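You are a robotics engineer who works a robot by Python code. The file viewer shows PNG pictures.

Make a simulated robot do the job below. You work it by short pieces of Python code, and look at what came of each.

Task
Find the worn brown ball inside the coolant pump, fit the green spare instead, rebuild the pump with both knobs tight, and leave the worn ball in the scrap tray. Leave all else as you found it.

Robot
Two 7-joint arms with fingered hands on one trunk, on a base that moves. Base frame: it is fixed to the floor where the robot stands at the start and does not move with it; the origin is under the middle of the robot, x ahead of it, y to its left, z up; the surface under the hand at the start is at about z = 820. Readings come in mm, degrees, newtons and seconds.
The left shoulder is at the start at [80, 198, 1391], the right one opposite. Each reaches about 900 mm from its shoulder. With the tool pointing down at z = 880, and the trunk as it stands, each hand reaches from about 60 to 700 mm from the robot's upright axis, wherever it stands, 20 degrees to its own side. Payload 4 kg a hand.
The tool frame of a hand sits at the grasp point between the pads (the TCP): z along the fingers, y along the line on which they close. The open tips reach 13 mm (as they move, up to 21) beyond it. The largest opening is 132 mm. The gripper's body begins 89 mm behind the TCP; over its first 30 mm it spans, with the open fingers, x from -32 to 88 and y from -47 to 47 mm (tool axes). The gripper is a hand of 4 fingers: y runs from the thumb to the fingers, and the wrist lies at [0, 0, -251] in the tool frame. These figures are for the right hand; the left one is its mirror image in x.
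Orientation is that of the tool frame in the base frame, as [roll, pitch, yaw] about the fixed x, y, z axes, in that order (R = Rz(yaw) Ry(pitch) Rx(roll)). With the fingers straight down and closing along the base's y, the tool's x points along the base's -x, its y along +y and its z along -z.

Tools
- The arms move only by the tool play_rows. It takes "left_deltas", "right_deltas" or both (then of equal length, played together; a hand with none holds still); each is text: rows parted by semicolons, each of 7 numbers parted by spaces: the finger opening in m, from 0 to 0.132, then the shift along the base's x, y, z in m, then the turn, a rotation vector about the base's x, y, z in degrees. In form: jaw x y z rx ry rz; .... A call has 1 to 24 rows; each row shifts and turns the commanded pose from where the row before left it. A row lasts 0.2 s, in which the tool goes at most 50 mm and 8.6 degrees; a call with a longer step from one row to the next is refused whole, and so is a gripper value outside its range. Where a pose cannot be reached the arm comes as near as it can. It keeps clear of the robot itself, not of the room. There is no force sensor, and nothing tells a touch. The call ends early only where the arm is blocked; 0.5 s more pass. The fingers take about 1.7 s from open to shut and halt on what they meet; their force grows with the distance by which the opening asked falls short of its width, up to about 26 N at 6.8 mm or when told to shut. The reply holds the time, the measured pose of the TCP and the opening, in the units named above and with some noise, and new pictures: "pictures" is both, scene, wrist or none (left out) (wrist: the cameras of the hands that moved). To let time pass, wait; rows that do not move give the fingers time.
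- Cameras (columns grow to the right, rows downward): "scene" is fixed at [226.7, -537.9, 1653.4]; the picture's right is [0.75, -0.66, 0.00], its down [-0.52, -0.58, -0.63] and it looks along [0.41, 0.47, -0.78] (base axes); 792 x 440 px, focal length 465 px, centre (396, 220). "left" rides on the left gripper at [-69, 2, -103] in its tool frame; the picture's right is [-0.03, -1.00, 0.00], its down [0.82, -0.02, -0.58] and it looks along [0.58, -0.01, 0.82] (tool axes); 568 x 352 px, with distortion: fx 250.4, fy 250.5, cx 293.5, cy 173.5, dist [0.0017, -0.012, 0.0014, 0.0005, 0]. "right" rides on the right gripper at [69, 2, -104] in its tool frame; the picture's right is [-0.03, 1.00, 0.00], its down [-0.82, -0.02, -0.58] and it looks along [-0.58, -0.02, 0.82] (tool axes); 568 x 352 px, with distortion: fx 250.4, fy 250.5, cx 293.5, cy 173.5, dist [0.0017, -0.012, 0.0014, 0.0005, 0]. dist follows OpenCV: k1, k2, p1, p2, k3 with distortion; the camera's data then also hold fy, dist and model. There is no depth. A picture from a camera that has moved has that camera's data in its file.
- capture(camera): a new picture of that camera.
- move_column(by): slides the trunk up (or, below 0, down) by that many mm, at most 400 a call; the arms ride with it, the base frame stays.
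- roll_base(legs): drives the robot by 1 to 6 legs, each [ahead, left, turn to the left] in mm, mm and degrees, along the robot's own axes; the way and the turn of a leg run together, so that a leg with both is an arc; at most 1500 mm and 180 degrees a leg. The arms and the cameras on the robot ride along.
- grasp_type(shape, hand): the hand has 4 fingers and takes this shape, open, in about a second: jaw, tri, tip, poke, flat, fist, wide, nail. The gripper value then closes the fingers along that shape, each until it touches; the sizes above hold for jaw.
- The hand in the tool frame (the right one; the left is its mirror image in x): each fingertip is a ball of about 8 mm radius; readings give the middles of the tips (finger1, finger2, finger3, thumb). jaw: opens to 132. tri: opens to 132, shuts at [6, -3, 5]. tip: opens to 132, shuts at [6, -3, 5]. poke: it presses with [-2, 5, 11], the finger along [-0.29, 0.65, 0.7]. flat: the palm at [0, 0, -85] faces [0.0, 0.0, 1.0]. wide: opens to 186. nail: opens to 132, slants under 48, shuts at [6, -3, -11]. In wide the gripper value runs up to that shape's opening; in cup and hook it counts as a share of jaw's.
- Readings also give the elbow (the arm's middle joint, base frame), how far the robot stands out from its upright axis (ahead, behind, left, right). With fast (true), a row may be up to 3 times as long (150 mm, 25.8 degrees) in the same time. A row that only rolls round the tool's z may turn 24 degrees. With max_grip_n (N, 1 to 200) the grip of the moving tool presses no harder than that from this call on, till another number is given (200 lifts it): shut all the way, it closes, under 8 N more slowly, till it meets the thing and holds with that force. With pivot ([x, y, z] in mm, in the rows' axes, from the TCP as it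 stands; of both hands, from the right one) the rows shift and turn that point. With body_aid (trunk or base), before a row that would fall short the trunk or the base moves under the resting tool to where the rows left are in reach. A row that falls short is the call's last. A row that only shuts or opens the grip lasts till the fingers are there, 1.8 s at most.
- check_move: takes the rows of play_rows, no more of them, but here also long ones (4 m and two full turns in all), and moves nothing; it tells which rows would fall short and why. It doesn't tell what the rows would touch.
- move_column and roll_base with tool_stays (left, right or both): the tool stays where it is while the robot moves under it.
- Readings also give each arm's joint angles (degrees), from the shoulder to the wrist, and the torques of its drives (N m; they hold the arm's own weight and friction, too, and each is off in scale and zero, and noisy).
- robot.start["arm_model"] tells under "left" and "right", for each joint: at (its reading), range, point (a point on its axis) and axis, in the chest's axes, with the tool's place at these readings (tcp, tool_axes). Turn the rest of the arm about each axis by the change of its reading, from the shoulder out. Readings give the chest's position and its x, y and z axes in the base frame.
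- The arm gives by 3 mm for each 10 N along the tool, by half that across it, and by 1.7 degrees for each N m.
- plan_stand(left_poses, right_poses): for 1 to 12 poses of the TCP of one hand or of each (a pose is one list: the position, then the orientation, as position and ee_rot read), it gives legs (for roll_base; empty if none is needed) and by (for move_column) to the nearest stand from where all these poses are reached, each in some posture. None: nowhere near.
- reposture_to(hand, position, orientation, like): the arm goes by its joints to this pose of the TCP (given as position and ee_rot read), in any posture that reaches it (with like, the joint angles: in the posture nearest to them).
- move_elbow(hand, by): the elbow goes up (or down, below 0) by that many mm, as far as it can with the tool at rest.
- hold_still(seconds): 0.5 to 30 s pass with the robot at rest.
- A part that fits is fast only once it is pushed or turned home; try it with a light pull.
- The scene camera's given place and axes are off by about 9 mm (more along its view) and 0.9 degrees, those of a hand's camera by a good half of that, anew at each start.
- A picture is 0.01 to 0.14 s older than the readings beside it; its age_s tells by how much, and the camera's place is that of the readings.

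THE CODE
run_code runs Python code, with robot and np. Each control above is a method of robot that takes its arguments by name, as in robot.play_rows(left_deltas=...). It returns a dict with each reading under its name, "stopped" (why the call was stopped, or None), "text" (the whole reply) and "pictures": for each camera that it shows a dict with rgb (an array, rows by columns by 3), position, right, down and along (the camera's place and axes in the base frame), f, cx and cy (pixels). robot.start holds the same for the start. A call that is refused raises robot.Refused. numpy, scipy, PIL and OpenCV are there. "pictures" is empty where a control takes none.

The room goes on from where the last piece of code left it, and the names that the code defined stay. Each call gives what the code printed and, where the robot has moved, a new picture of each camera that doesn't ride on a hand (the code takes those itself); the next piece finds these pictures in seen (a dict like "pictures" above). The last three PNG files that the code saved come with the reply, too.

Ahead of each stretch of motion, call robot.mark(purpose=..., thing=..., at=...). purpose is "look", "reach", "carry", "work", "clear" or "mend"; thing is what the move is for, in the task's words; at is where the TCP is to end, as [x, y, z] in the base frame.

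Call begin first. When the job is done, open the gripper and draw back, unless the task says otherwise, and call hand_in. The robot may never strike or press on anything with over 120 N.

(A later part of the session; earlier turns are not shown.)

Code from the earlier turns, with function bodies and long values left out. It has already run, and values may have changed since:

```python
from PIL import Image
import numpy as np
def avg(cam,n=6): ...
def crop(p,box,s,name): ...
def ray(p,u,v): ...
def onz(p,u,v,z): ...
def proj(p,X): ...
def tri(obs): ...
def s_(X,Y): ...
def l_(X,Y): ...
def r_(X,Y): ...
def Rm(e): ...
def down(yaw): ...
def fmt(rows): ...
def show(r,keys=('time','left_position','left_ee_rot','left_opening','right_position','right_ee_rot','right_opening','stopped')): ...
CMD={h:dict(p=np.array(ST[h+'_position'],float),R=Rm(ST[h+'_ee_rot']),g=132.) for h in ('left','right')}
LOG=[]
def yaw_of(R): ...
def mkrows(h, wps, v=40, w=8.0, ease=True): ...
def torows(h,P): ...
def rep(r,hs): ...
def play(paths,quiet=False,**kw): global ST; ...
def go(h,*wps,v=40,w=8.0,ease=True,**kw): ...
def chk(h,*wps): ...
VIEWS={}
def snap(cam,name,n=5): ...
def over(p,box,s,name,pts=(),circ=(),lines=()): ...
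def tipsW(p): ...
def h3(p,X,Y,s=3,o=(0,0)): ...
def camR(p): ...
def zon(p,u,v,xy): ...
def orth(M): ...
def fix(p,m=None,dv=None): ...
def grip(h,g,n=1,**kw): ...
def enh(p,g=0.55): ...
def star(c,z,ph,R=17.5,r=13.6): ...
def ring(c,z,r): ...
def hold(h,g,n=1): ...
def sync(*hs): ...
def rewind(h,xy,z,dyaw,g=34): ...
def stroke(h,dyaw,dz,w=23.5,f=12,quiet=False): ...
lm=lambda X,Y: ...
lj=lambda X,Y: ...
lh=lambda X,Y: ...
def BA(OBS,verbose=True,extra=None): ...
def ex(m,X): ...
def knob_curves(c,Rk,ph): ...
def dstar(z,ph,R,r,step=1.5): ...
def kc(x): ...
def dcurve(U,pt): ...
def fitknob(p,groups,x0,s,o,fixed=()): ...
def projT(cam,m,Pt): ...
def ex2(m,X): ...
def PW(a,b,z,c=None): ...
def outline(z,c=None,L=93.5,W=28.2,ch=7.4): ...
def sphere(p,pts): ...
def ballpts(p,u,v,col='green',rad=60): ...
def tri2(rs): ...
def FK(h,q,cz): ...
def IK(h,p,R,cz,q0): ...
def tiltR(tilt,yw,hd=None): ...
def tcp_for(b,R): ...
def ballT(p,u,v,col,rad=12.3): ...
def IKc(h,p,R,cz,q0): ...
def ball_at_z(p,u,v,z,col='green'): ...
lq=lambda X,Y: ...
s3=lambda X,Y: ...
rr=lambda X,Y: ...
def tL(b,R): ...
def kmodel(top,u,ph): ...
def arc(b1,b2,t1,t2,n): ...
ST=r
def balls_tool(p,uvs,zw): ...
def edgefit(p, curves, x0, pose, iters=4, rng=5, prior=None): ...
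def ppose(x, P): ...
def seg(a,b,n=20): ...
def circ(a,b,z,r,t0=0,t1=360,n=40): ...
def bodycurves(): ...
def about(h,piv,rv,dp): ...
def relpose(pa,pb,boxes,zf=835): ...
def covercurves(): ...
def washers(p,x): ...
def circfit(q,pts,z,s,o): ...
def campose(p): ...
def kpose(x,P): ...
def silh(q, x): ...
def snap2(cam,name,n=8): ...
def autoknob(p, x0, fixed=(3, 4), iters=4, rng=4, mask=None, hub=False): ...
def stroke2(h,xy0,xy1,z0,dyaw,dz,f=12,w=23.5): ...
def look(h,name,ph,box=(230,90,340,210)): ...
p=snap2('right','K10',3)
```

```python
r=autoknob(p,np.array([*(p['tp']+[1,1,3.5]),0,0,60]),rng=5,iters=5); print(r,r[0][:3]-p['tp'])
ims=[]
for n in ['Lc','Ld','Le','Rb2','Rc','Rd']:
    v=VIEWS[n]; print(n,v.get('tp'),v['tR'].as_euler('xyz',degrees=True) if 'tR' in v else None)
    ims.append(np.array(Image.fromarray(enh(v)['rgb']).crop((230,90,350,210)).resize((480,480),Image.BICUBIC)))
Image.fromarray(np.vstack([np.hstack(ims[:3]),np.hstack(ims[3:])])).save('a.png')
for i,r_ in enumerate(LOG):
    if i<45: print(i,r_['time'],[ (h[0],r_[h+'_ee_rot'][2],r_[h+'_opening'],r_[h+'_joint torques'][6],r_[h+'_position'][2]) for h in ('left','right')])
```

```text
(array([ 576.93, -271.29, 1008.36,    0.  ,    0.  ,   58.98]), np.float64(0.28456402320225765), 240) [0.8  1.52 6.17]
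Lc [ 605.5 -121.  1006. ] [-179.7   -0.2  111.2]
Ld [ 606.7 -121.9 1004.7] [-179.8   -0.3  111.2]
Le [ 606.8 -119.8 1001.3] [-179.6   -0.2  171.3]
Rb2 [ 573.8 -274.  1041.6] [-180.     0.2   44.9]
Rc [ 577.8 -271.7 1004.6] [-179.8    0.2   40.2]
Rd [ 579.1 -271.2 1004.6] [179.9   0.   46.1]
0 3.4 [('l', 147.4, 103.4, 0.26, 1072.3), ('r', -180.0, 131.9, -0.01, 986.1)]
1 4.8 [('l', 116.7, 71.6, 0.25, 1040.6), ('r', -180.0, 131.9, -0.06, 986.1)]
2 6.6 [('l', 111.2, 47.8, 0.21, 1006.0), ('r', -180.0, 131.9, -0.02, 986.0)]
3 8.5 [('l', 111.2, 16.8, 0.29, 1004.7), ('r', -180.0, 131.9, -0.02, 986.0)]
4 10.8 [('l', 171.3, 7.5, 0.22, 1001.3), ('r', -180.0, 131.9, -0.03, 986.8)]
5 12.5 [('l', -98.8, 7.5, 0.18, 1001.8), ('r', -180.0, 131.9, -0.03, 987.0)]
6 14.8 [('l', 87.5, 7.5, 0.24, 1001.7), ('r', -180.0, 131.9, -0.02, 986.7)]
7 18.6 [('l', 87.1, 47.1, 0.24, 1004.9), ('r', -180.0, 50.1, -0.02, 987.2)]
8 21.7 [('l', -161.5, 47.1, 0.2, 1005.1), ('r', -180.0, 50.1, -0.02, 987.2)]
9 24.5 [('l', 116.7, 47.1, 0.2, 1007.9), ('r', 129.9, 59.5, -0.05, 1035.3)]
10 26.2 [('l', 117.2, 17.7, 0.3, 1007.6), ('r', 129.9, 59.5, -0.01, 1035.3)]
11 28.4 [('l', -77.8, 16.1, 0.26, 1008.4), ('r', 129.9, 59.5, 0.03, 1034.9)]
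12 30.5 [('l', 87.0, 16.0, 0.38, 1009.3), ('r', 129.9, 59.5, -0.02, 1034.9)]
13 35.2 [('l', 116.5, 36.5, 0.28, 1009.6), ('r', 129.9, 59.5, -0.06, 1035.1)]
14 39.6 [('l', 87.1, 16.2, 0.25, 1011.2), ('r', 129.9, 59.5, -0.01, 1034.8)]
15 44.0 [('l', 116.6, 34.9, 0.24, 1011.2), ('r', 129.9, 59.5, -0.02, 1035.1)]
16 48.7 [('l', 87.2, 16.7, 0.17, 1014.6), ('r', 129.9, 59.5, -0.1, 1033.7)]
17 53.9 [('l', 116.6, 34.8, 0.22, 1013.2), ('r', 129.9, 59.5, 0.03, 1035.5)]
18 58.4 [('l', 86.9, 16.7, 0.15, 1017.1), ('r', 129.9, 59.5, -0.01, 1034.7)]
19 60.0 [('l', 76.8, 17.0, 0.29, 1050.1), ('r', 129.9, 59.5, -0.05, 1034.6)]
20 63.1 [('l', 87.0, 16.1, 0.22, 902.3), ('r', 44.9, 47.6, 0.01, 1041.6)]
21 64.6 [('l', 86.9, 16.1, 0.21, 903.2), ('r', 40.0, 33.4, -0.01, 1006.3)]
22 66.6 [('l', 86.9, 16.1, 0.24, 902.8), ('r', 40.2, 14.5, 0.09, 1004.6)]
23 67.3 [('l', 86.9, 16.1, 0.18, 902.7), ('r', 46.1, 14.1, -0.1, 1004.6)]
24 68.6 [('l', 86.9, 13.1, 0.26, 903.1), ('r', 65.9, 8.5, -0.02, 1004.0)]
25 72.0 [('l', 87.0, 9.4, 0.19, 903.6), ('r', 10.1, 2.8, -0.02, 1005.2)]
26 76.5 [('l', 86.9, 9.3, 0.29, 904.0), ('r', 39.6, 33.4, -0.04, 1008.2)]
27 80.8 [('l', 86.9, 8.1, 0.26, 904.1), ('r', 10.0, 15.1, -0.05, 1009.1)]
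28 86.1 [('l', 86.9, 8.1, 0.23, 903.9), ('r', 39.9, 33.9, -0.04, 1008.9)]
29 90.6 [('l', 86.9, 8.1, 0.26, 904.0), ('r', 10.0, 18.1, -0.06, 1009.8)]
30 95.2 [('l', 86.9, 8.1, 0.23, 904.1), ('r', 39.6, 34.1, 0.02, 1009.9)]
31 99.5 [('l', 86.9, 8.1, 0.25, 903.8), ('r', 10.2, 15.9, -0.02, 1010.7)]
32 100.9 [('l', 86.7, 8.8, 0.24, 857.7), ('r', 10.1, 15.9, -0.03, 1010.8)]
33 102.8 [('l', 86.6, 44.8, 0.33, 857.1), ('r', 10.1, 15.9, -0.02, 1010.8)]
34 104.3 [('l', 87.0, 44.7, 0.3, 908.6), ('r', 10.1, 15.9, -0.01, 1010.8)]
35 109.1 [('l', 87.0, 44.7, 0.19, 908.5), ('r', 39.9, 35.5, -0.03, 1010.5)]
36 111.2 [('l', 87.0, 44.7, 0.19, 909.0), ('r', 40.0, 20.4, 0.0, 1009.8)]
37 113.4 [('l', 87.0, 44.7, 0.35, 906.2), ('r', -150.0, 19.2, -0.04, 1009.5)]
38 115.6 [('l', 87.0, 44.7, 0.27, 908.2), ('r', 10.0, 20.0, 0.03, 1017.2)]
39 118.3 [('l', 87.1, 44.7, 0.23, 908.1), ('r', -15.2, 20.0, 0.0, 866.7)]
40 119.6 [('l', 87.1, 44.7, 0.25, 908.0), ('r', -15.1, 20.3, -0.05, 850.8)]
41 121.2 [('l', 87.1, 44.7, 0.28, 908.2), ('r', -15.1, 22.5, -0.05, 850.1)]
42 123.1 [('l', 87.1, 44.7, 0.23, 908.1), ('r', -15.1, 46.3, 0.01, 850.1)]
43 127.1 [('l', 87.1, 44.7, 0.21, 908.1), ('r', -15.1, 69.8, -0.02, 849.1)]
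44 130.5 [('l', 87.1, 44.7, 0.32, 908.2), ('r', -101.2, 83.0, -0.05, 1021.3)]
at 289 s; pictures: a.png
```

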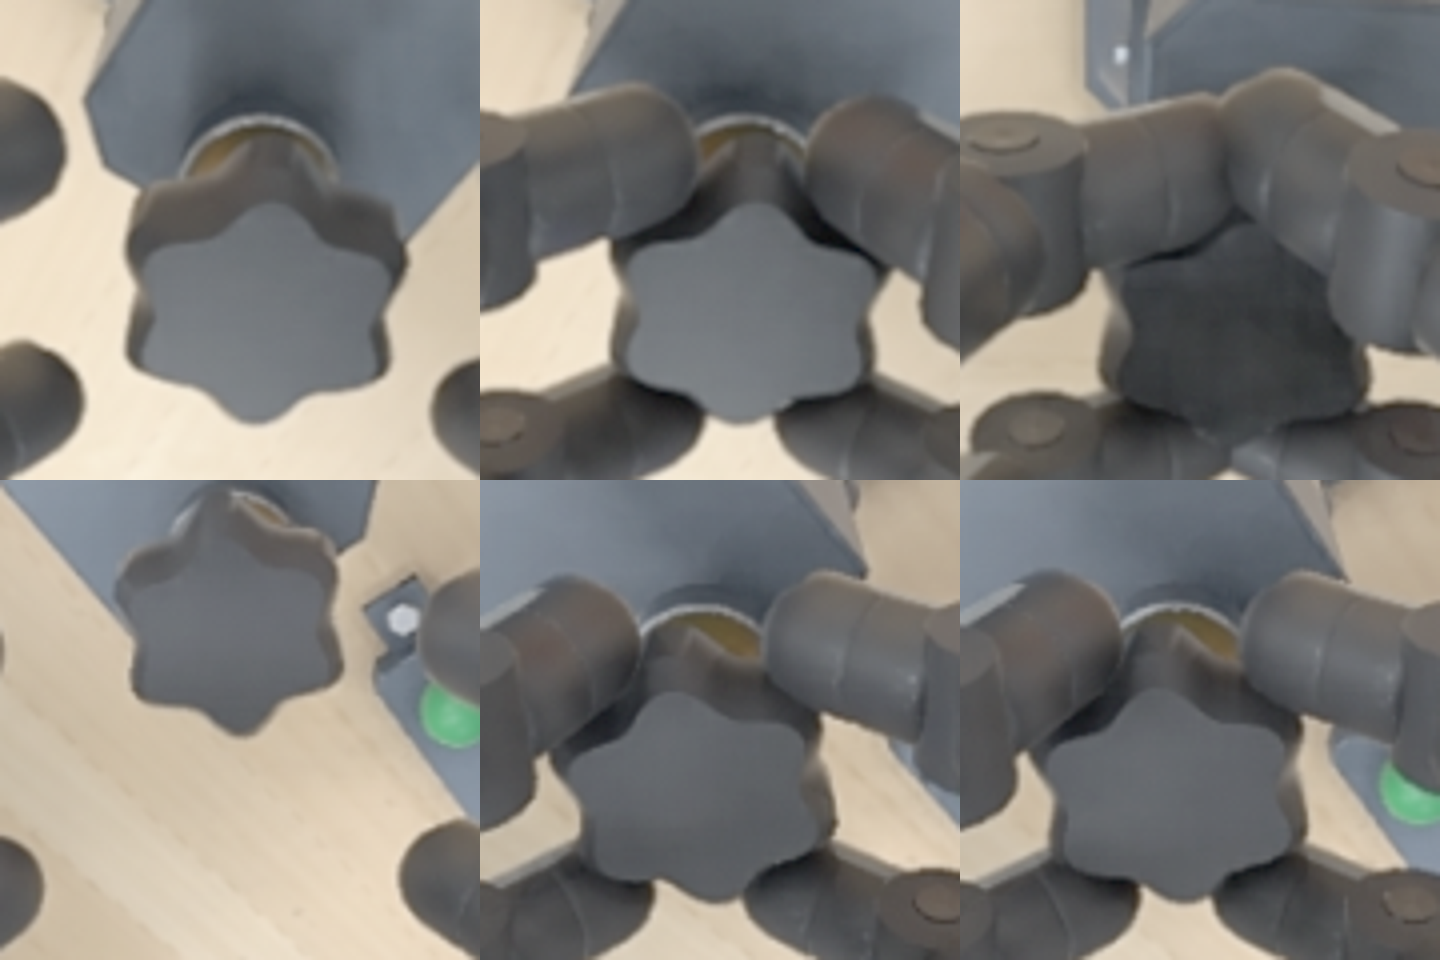

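```python
rewind('right',(578.8,-270.8),1003.6,79)
p=snap2('right','K11',4); r=autoknob(p,np.array([*(p['tp']+[0,0,3.5]),0,0,59]),rng=6,iters=5); print(r,r[0][:3]-p['tp'],ST['right_ee_rot'],ST['right_joint torques'])
crop(enh(p),(230,90,340,210),8,'a.png')
P=hold('right',0,2)+[(a,b,0) for a,b,_ in mkrows('right',[dict(dyaw=-14)],w=4)]
play({'right':P},max_grip_n=200)
p=snap2('right','K12',4); crop(enh(p),(230,90,340,210),8,'b.png')
```

```text
(array([ 579.22, -267.35, 1012.52,   -0.  ,   -0.  ,   54.64]), np.float64(0.5431379084217459), 123) [-0.49  2.56  7.42] [-180.0, 0.0, 119.4] [0.21, 11.66, 8.95, 8.21, -0.03, -0.06, -0.01]
right t 293.7 pos [580.3, -271.3, 1002.5] rot [-179.6, 0.4, 105.4] open 15.7 | cmd [ 578.8 -270.8 1003.6] [-180.    0.  105.] 
   q [8.2, 16.4, 37.6, 60.4, 115.7, 152.2, 92.9] tq [0.18, 13.33, 10.21, 9.34, -0.27, -0.05, -0.01] chest z 1393.8
at 294 s; pictures: scene, a.png, b.png
```

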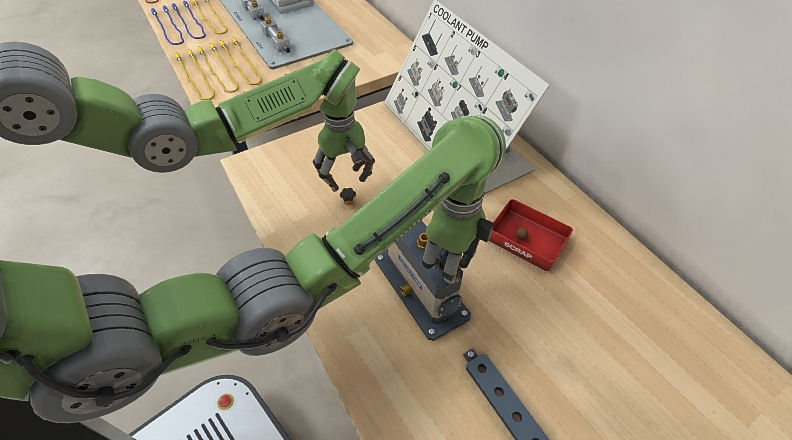

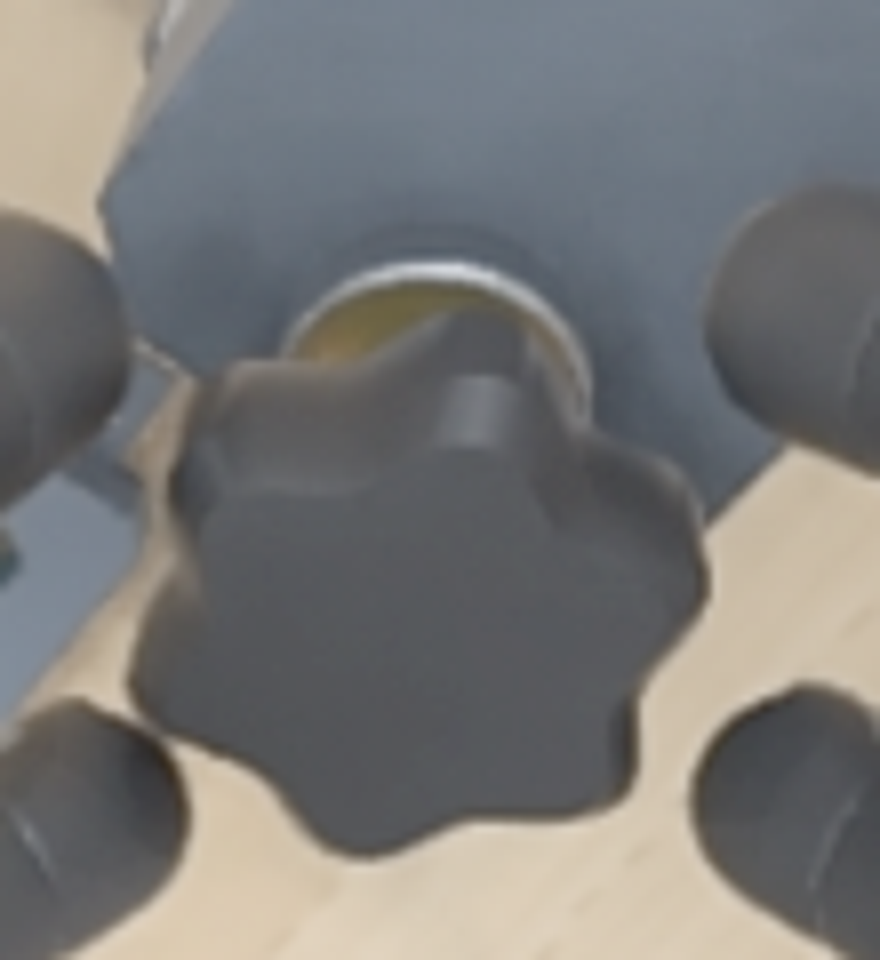

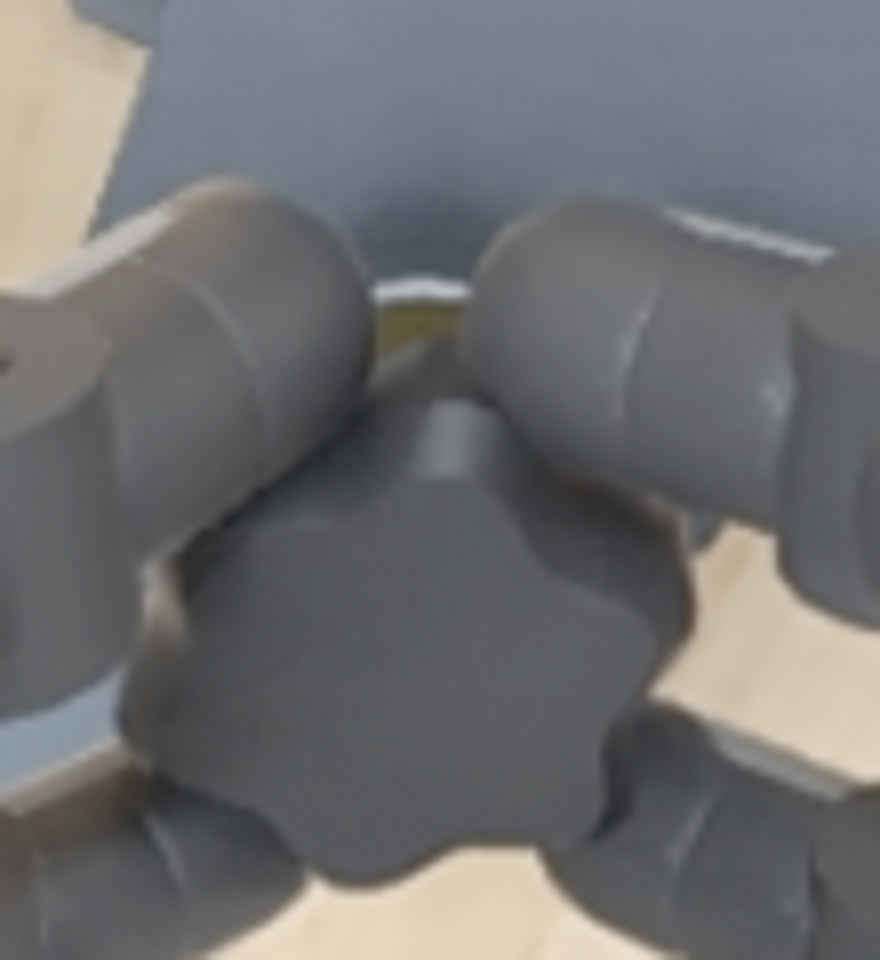

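```python
top11=[(215,492),(280,487),(360,488),(430,450),(480,447),(525,490),(560,535)]
wide11=[(170,500),(180,560),(128,680),(170,740),(265,780),(360,858),(470,820),(590,812),(637,760),(642,690),(710,580),(690,490)]
pp=VIEWS['K11']; r=fitknob(pp,[((0,),top11),((1,),wide11)],[*(pp['tp']+[0,0,4]),0,0,102],8,(230,90),fixed=(3,4)); print(r,r[0][:3]-pp['tp'])
pp=VIEWS['K12']; r=fitknob(pp,[((0,),[(260,530),(330,522),(400,485),(460,478),(510,520),(545,570),(620,605),(655,640)]),((1,),[(117,710),(145,620),(300,860),(360,887),(480,846),(560,848),(605,800),(650,700),(695,600)])],[*(pp['tp']+[0,0,5]),0,0,95],8,(230,90),fixed=(3,4)); print(r,r[0][:3]-pp['tp'])
go('right',dict(dyaw=-40),w=8)
p=snap2('right','K13',4); crop(enh(p),(230,90,340,210),8,'b.png')
```

```text
(array([ 578.92, -271.88, 1008.51,    0.  ,    0.  ,  103.15]), np.float64(1.2961832581533355)) [-0.79 -1.98  3.4 ]
(array([ 577.78, -271.89, 1008.22,    0.  ,   -0.  ,   89.76]), np.float64(0.8260759193385019)) [-1.85 -3.06  5.32]
right t 295.3 pos [580.5, -272.6, 1003.8] rot [-179.7, 0.5, 65.3] open 15.7 | cmd [ 578.8 -270.8 1003.6] [-180.    0.   65.] 
   q [8.4, 18.3, 33.9, 63.0, 113.6, 154.9, 130.4] tq [-1.31, 13.32, 9.44, 8.52, 0.51, 0.93, 0.05] chest z 1392.8
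at 295 s; pictures: scene, b.png
```

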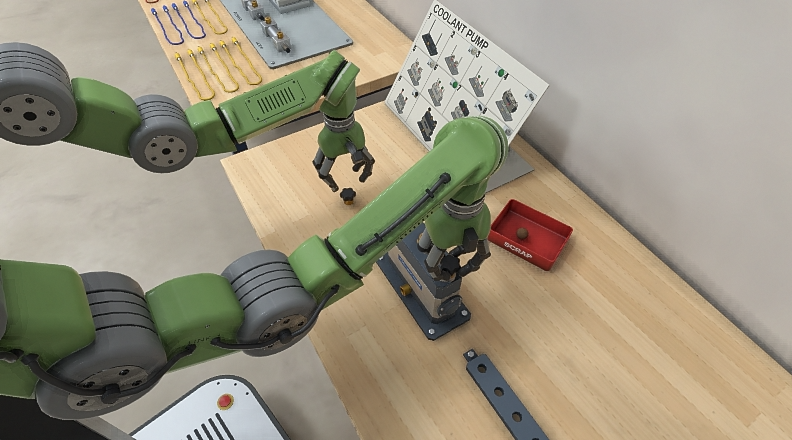

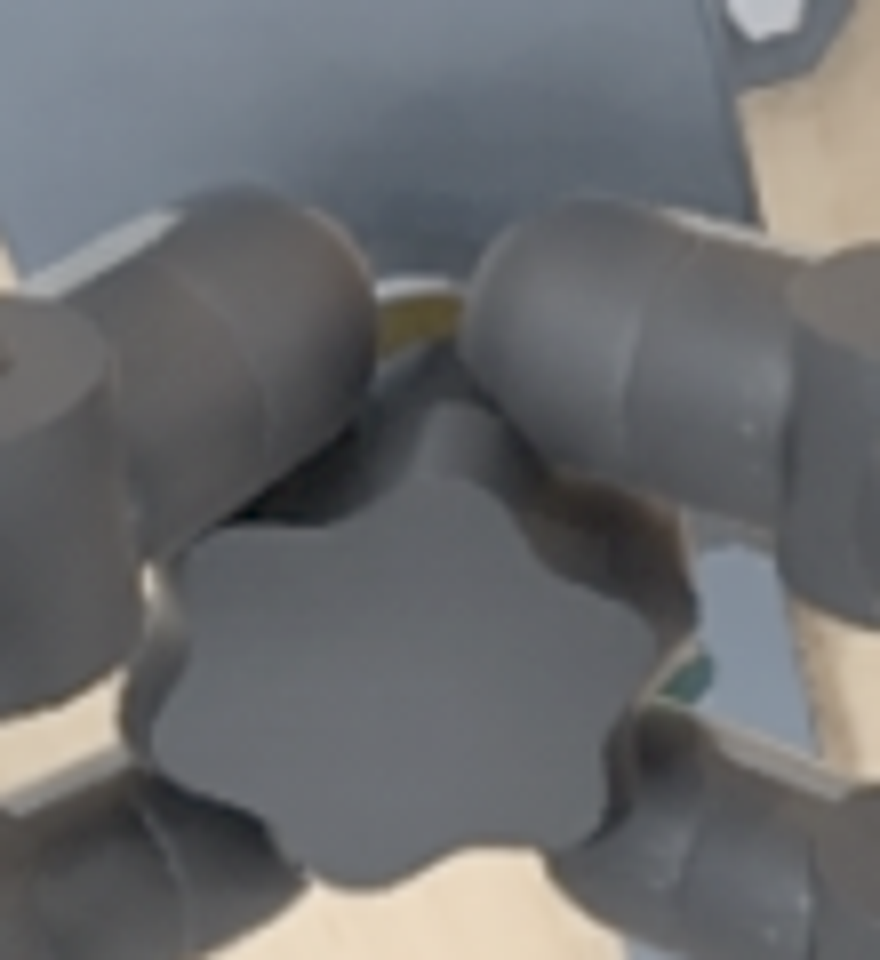

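```python
rewind('right',(578.6,-271.0),1003.6,285,g=40)
p=snap2('right','K14',3); crop(enh(p),(230,90,340,210),8,'a.png')
def turn(h,dyaw,dz=0,w=15,shut=False):
    P=(hold(h,0) if shut else [])+[(a,b,0) for a,b,_ in mkrows(h,[dict(p=CMD[h]['p']+[0,0,dz],dyaw=dyaw)],w=w)]
    return play({h:P},max_grip_n=200)
turn('right',-130,-0.6,w=20,shut=True)
p=snap2('right','K15',3); crop(enh(p),(230,90,340,210),8,'b.png')
```

```text
right t 302.4 pos [576.5, -271.5, 1003.3] rot [-179.9, -0.2, -140.1] open 13.5 | cmd [ 578.6 -271.  1003. ] [ 180.    0. -140.] 
   q [8.5, 8.8, 58.9, 40.1, 127.5, 137.7, -10.5] tq [-1.44, 13.67, 10.33, 9.54, 0.72, -0.1, -0.03] chest z 1393.8
at 302 s; pictures: scene, a.png, b.png
```

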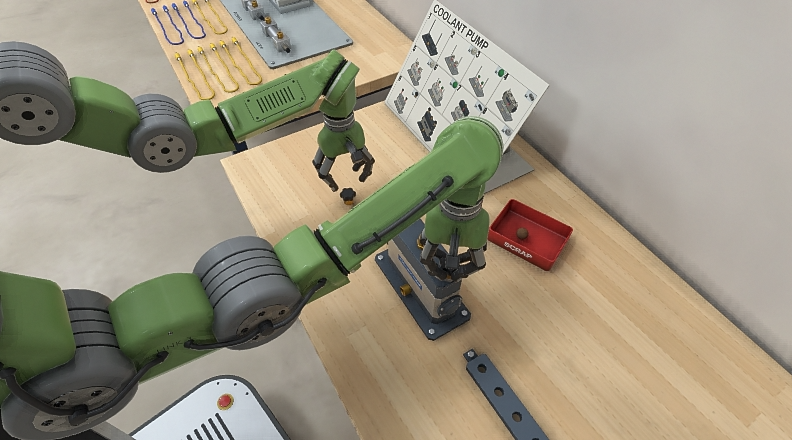

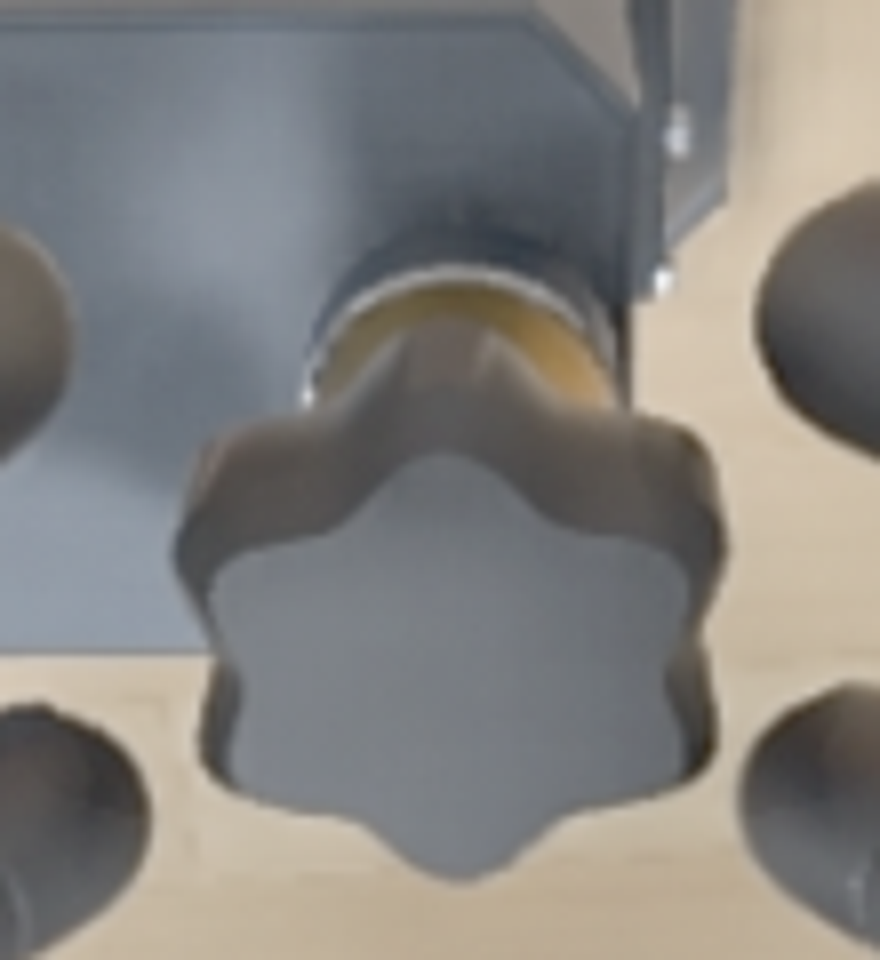

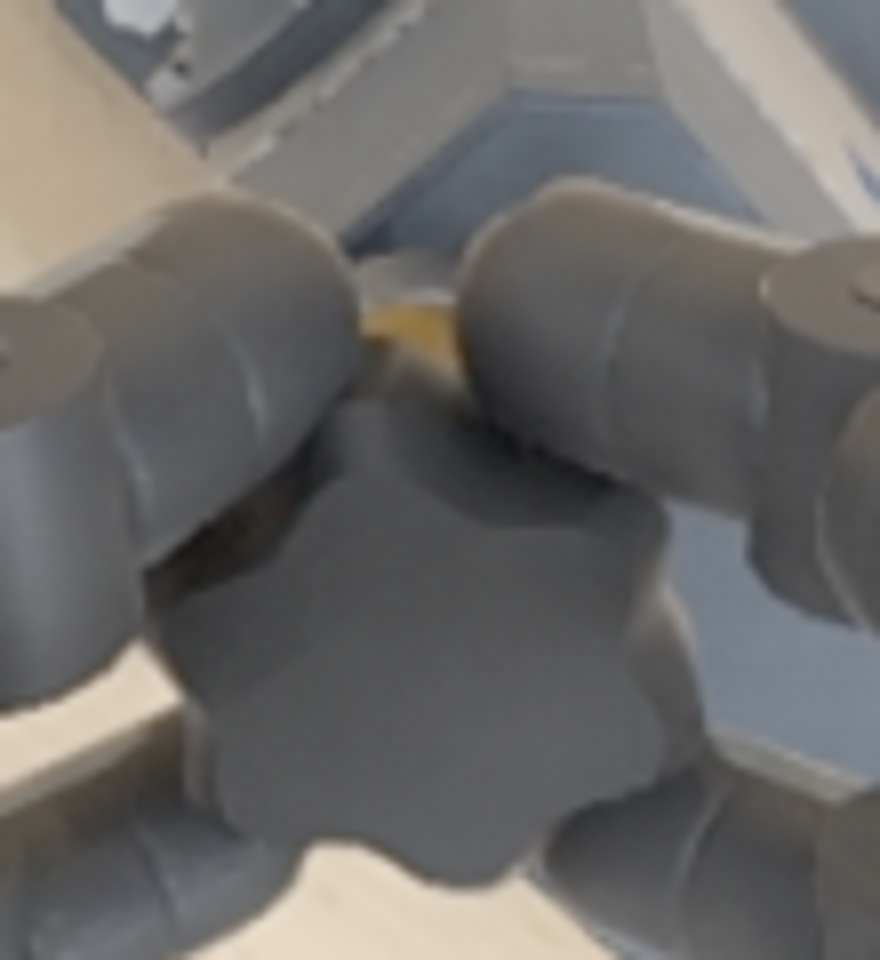

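```python
turn('right',-25,0,w=8)
p=snap2('right','K16',3); crop(enh(p),(230,90,340,210),8,'b.png')
```

```text
right t 303.8 pos [578.9, -269.6, 999.8] rot [-179.8, -0.2, -164.9] open 7.3 | cmd [ 578.6 -271.  1003. ] [ 180.    0. -165.] 
   q [8.3, 10.1, 54.0, 44.8, 125.7, 140.1, 12.7] tq [0.89, 15.71, 12.14, 10.63, -0.4, -1.1, -0.03] chest z 1393.4
at 304 s; pictures: scene, b.png
```

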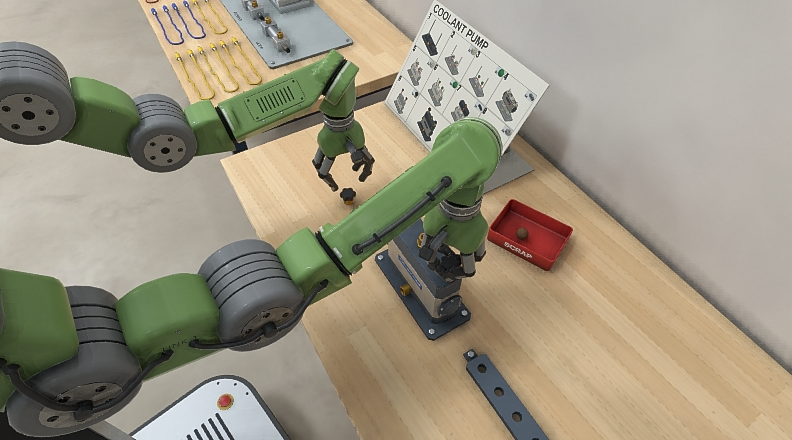

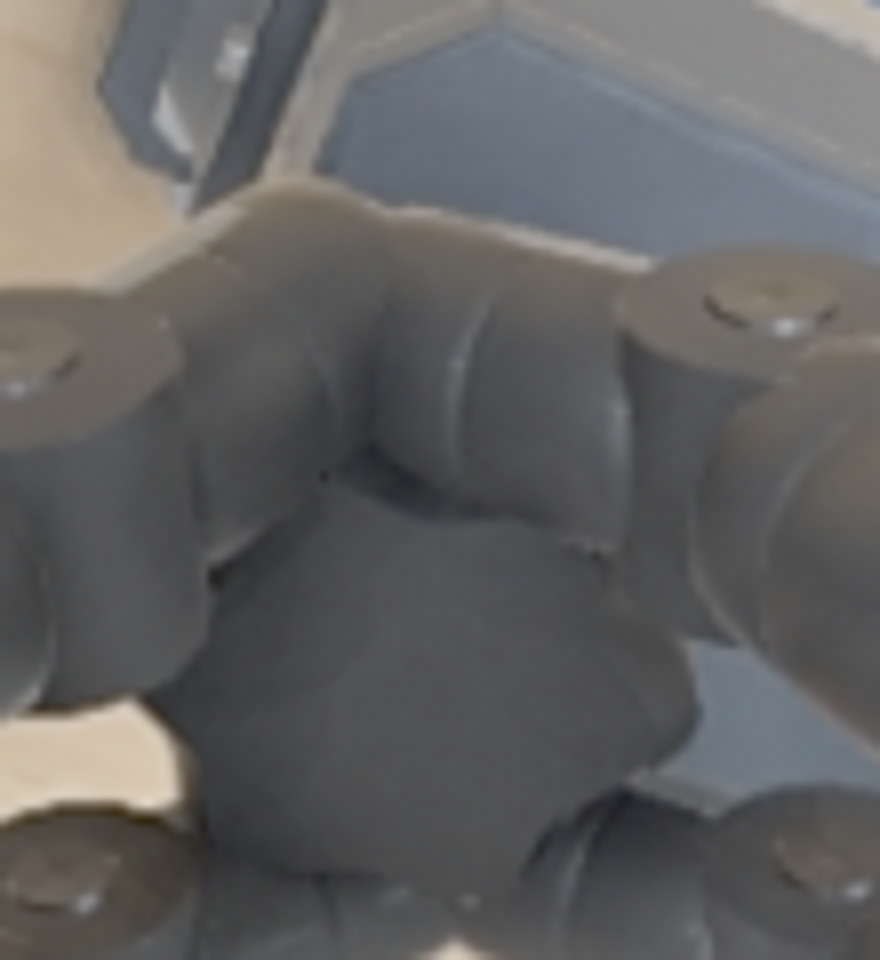

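```python
turn('right',-20,-0.8,w=6)
p=snap2('right','K17',3); crop(enh(p,0.4),(230,90,340,220),8,'b.png'); crop(enh(VIEWS['K16'],0.4),(230,90,340,220),8,'a.png')
```

```text
right t 305.3 pos [578.6, -266.9, 1000.3] rot [-179.7, -0.5, 174.9] open 3.4 | cmd [ 578.6 -271.  1002.2] [-180.    0.  175.] 
   q [8.2, 11.6, 50.5, 48.0, 123.6, 143.0, 30.9] tq [1.57, 13.83, 11.59, 10.32, -0.71, -1.11, -0.09] chest z 1393.5
at 305 s; pictures: scene, b.png, a.png
```

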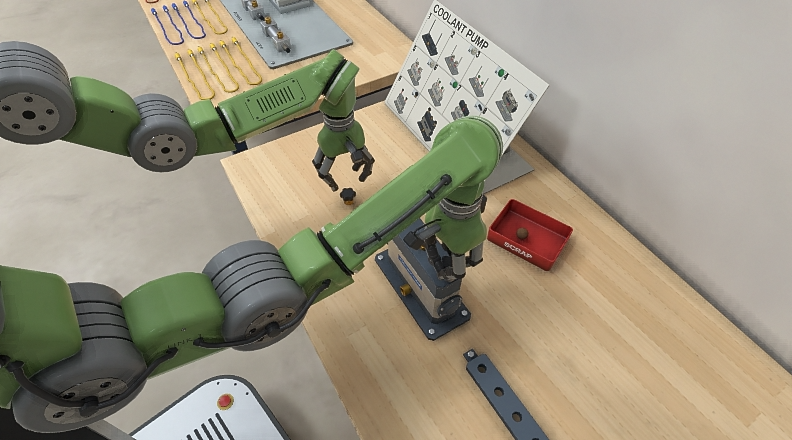

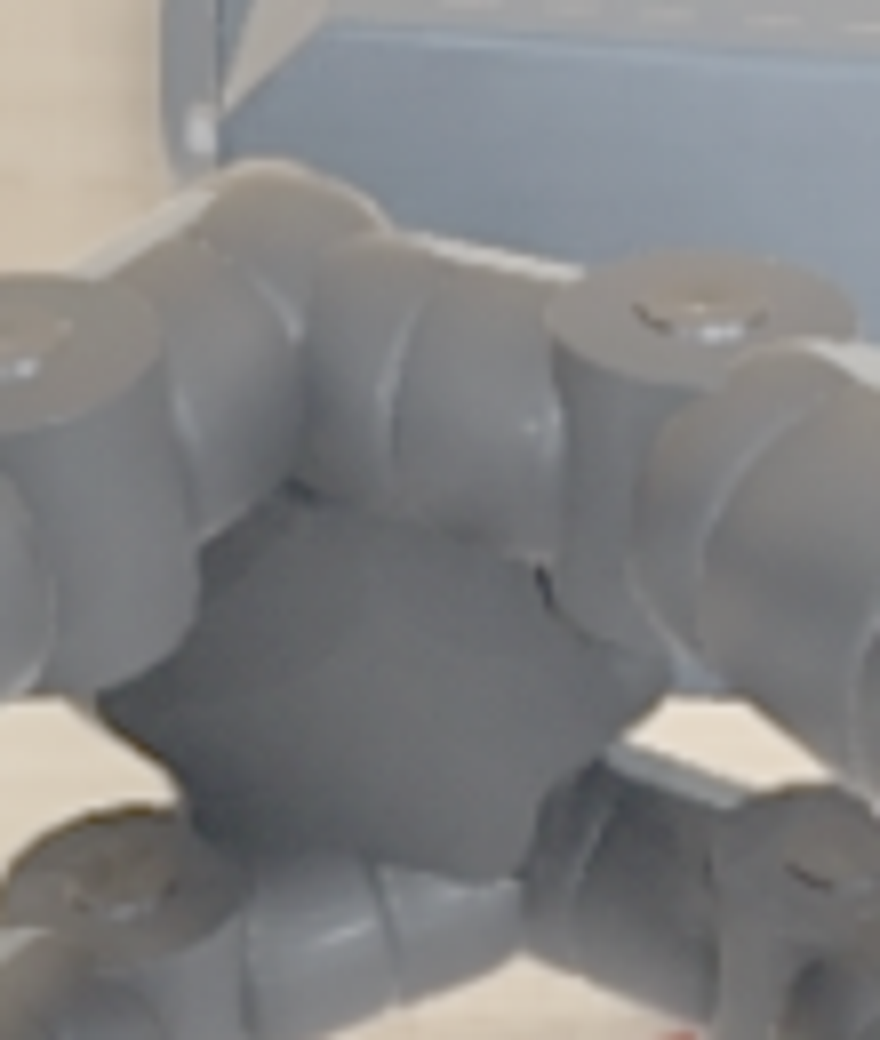

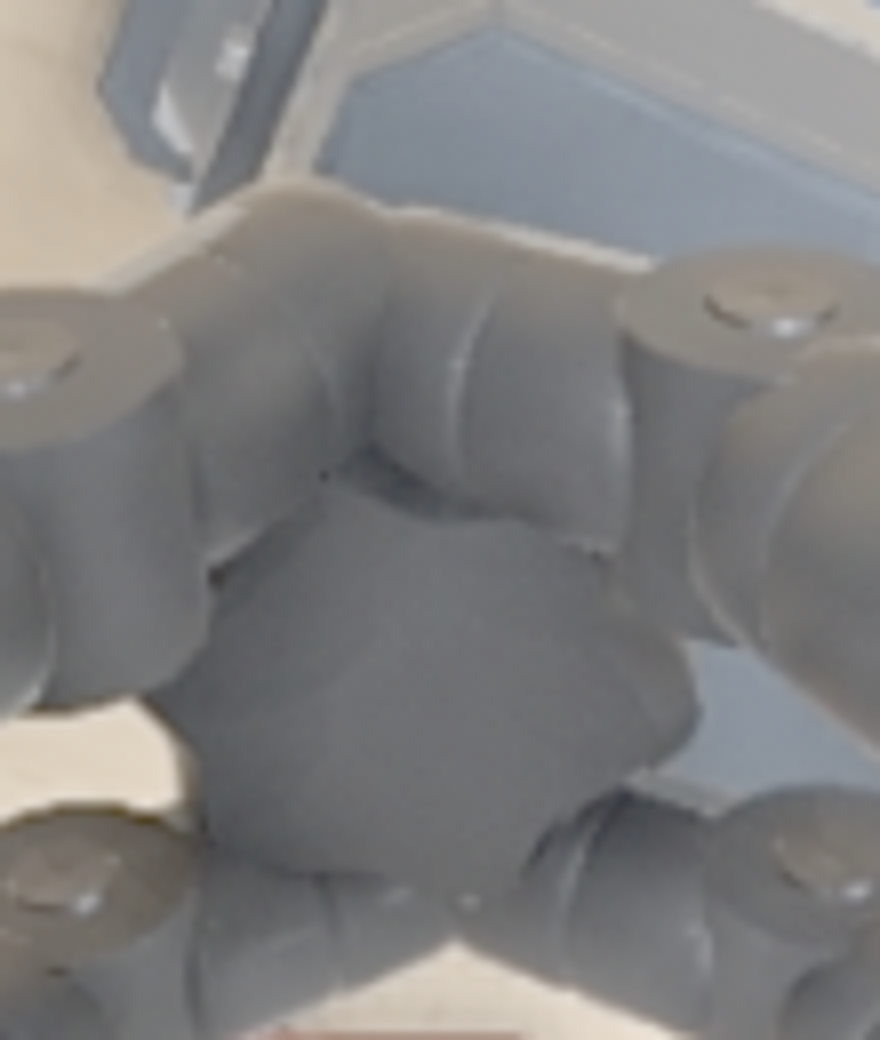

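```python
turn('right',-25,0,w=6)
p=snap2('right','K18',3); crop(enh(p,0.4),(230,90,340,220),8,'b.png')
s=snap('scene','S4',2); crop(s,(410,210,500,310),9,'c.png')
```

```text
right t 307.0 pos [579.8, -269.1, 1000.9] rot [-179.6, -0.1, 150.5] open 3.1 | cmd [ 578.6 -271.  1002.2] [180.   0. 150.] 
   q [8.2, 13.1, 46.1, 52.5, 121.2, 146.0, 52.8] tq [1.96, 12.95, 10.38, 8.76, -1.11, -0.4, 0.0] chest z 1395.2
at 307 s; pictures: scene, b.png, c.png
```

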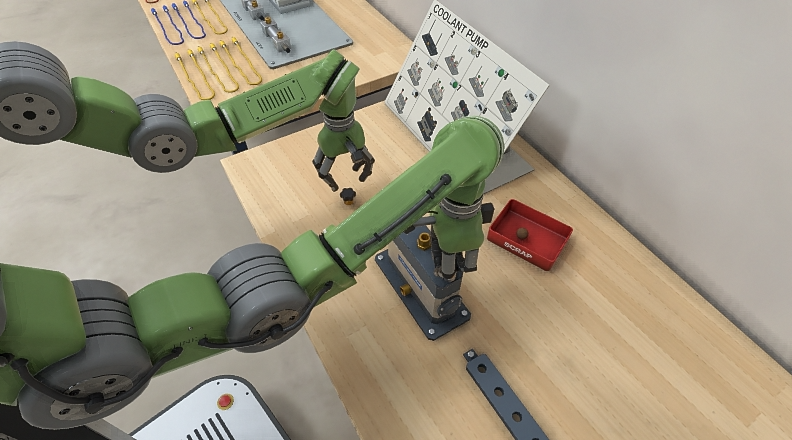

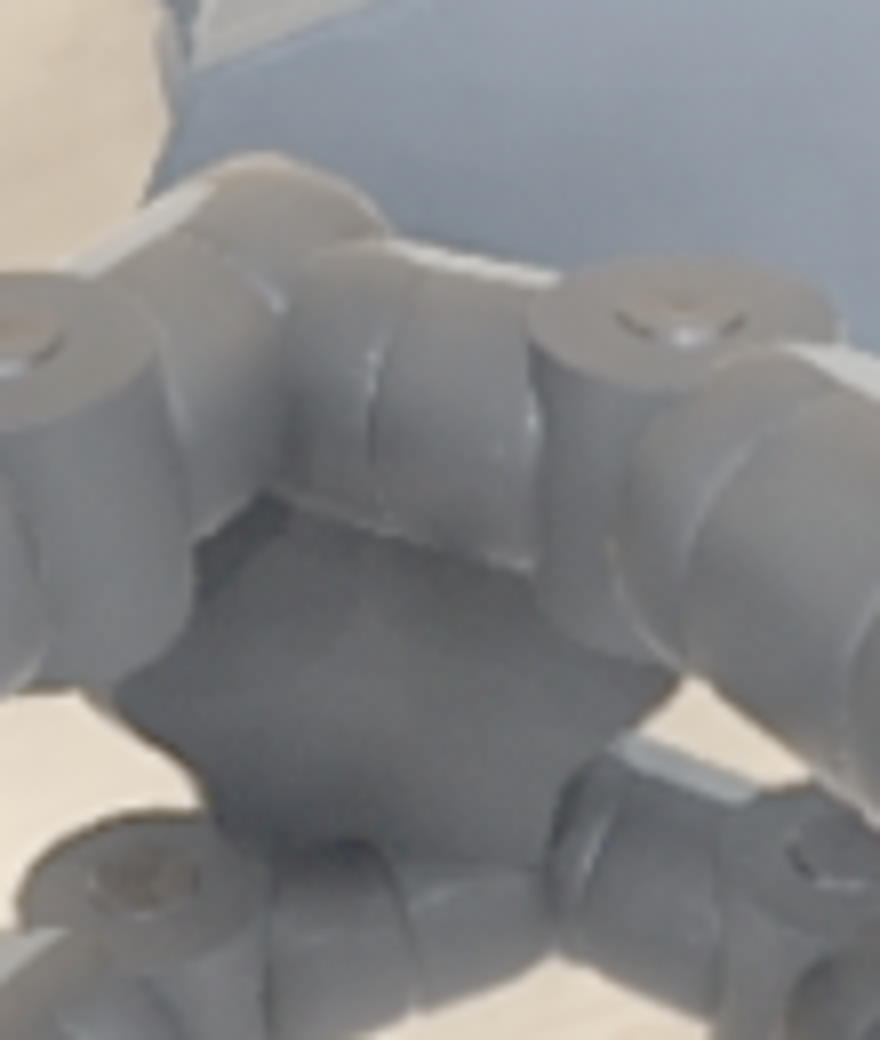

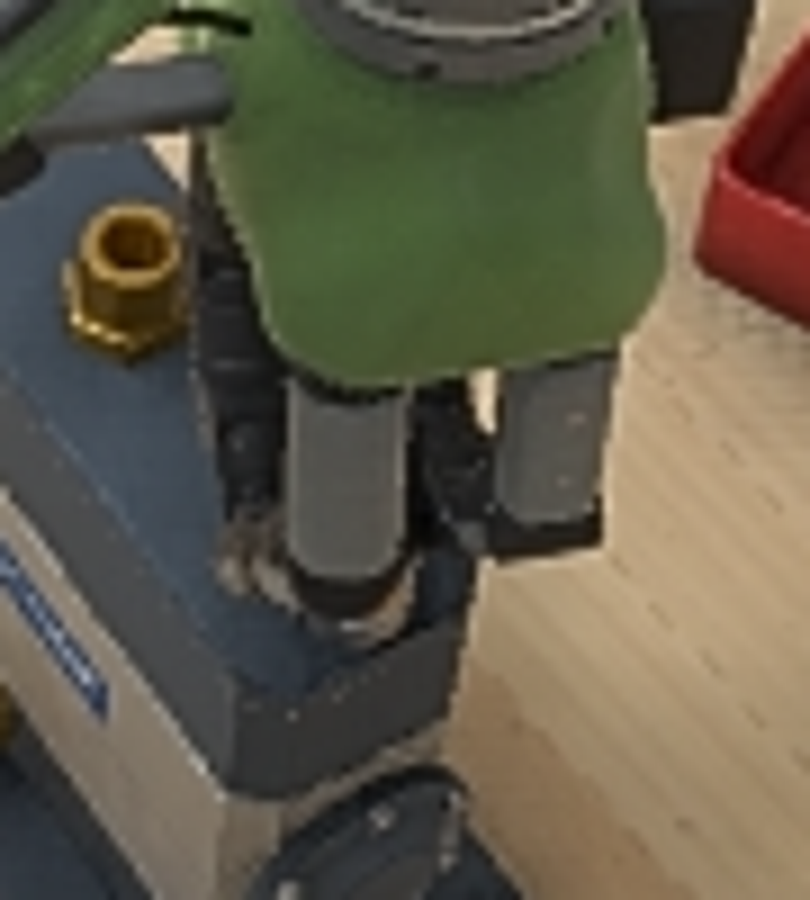

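```python
ims=[]
for i in range(3):
    r=turn('right',-35,-0.15,w=12)
    p=snap2('right','K19_%d'%i,2); ims.append(np.array(Image.fromarray(enh(p,0.4)['rgb']).crop((230,100,340,220)).resize((550,600),Image.BICUBIC)))
    if abs(r['right_joint torques'][6]+0.03)>0.15 or r['right_opening']>8: break
Image.fromarray(np.hstack(ims)).save('a.png')
```

```text
right t 308.2 pos [581.5, -269.4, 1001.4] rot [-179.5, -0.1, 115.8] open 2.2 | cmd [ 578.6  -271.   1002.05] [-180.    0.  115.] 
   q [8.4, 15.9, 39.3, 58.4, 117.5, 150.6, 83.7] tq [0.83, 11.76, 9.21, 8.37, -0.38, 0.98, 0.21] chest z 1393.8
at 308 s; pictures: scene, a.png
```

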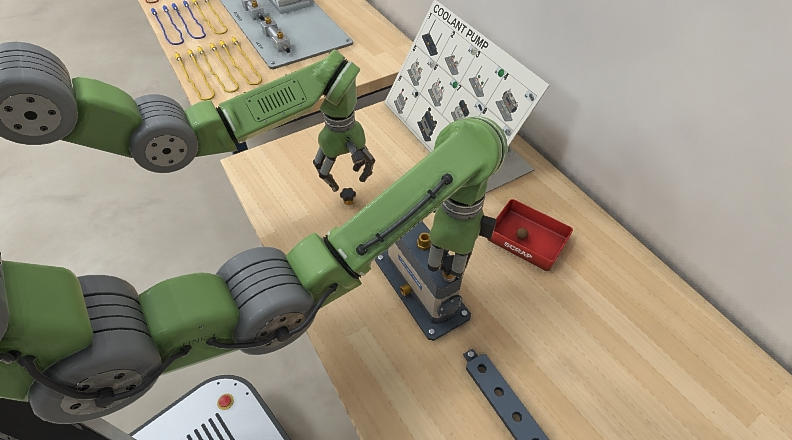

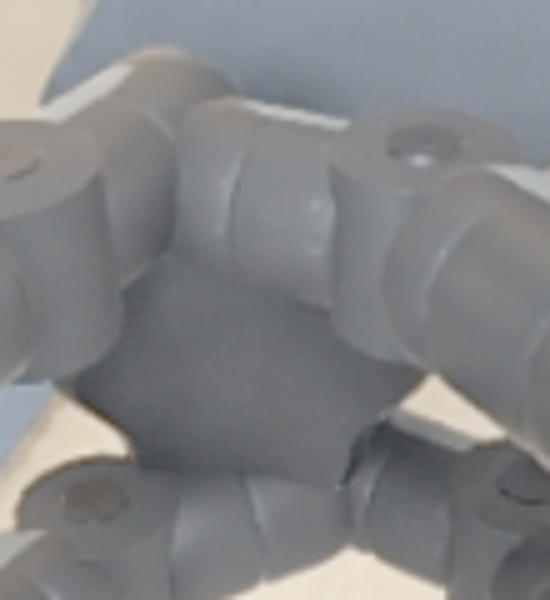

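```python
r=turn('right',-12,0,w=4)
p=snap2('right','K20',3); ims.append(np.array(Image.fromarray(enh(p,0.4)['rgb']).crop((230,100,340,220)).resize((550,600),Image.BICUBIC)))
Image.fromarray(np.hstack(ims)).save('a.png')
```

```text
right t 309.2 pos [580.9, -270.0, 1001.8] rot [-179.7, -0.2, 104.0] open 1.9 | cmd [ 578.6  -271.   1002.05] [-180.    0.  103.] 
   q [8.6, 16.8, 36.7, 60.7, 116.5, 152.0, 94.1] tq [0.59, 11.6, 9.0, 7.83, -0.45, 0.99, 0.25] chest z 1393.8
at 309 s; pictures: scene, a.png
```

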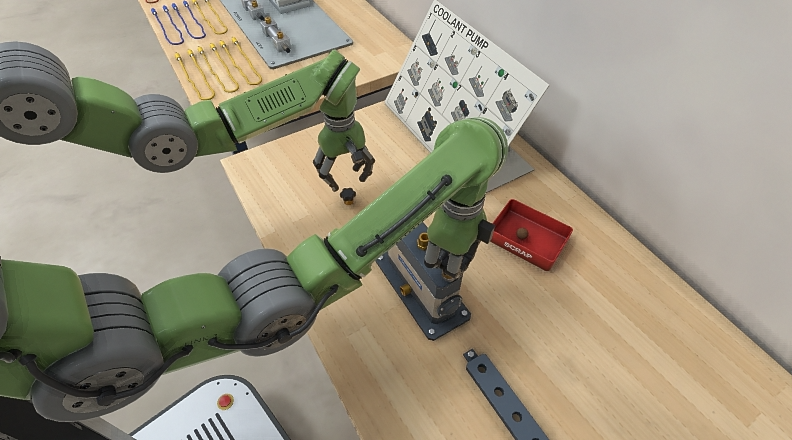

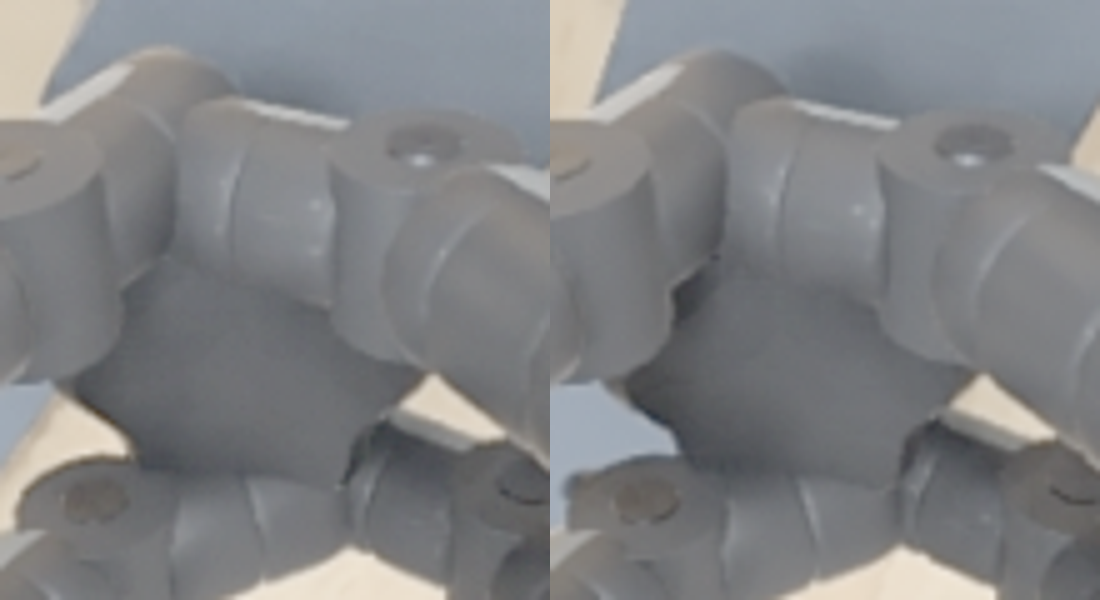

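```python
ims=ims[-1:]
for i in range(3):
    r=turn('right',-12,0,w=4)
    p=snap2('right','K21_%d'%i,2); ims.append(np.array(Image.fromarray(enh(p,0.4)['rgb']).crop((230,100,340,220)).resize((550,600),Image.BICUBIC)))
    if abs(r['right_joint torques'][6]+0.03)>0.45 or r['right_opening']>6: break
Image.fromarray(np.hstack(ims)).save('a.png')
```

```text
right t 310.3 pos [581.0, -270.5, 1001.8] rot [-179.7, -0.3, 92.2] open 1.9 | cmd [ 578.6  -271.   1002.05] [180.   0.  91.] 
   q [8.6, 17.9, 34.3, 62.8, 115.2, 153.6, 104.8] tq [-0.11, 11.96, 8.98, 8.12, -0.02, 1.81, 0.31] chest z 1393.8
right t 311.4 pos [580.7, -271.2, 1000.6] rot [-179.7, -0.2, 80.6] open 1.8 | cmd [ 578.6  -271.   1002.05] [-180.    0.   79.] 
   q [8.6, 18.6, 32.2, 64.9, 113.6, 155.5, 114.7] tq [-0.43, 11.18, 9.41, 7.91, 0.13, 2.18, 0.4] chest z 1392.9
right t 312.7 pos [580.7, -271.7, 1000.6] rot [-179.7, -0.1, 68.5] open 1.8 | cmd [ 578.6  -271.   1002.05] [-180.    0.   67.] 
   q [8.6, 19.2, 31.2, 65.2, 113.3, 155.7, 126.4] tq [-0.62, 12.75, 9.09, 7.99, 0.43, 2.33, 0.48] chest z 1392.5
at 313 s; pictures: scene
```

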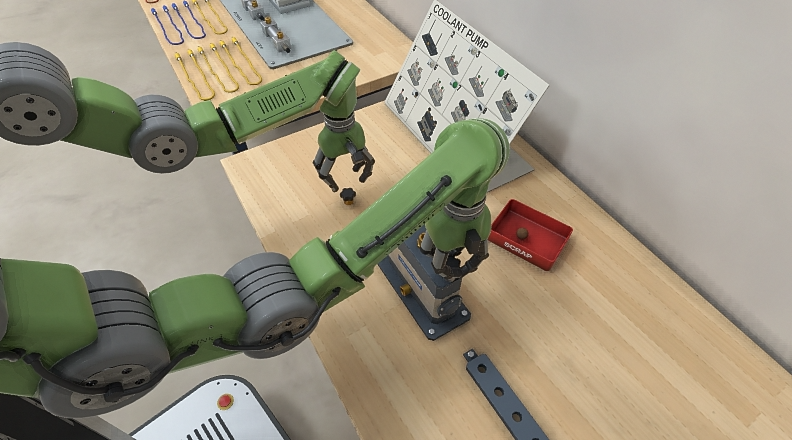

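```python
Image.fromarray(np.vstack([np.hstack(ims[:2]),np.hstack(ims[2:])])).save('a.png')
```

```text
at 313 s; pictures: a.png
```

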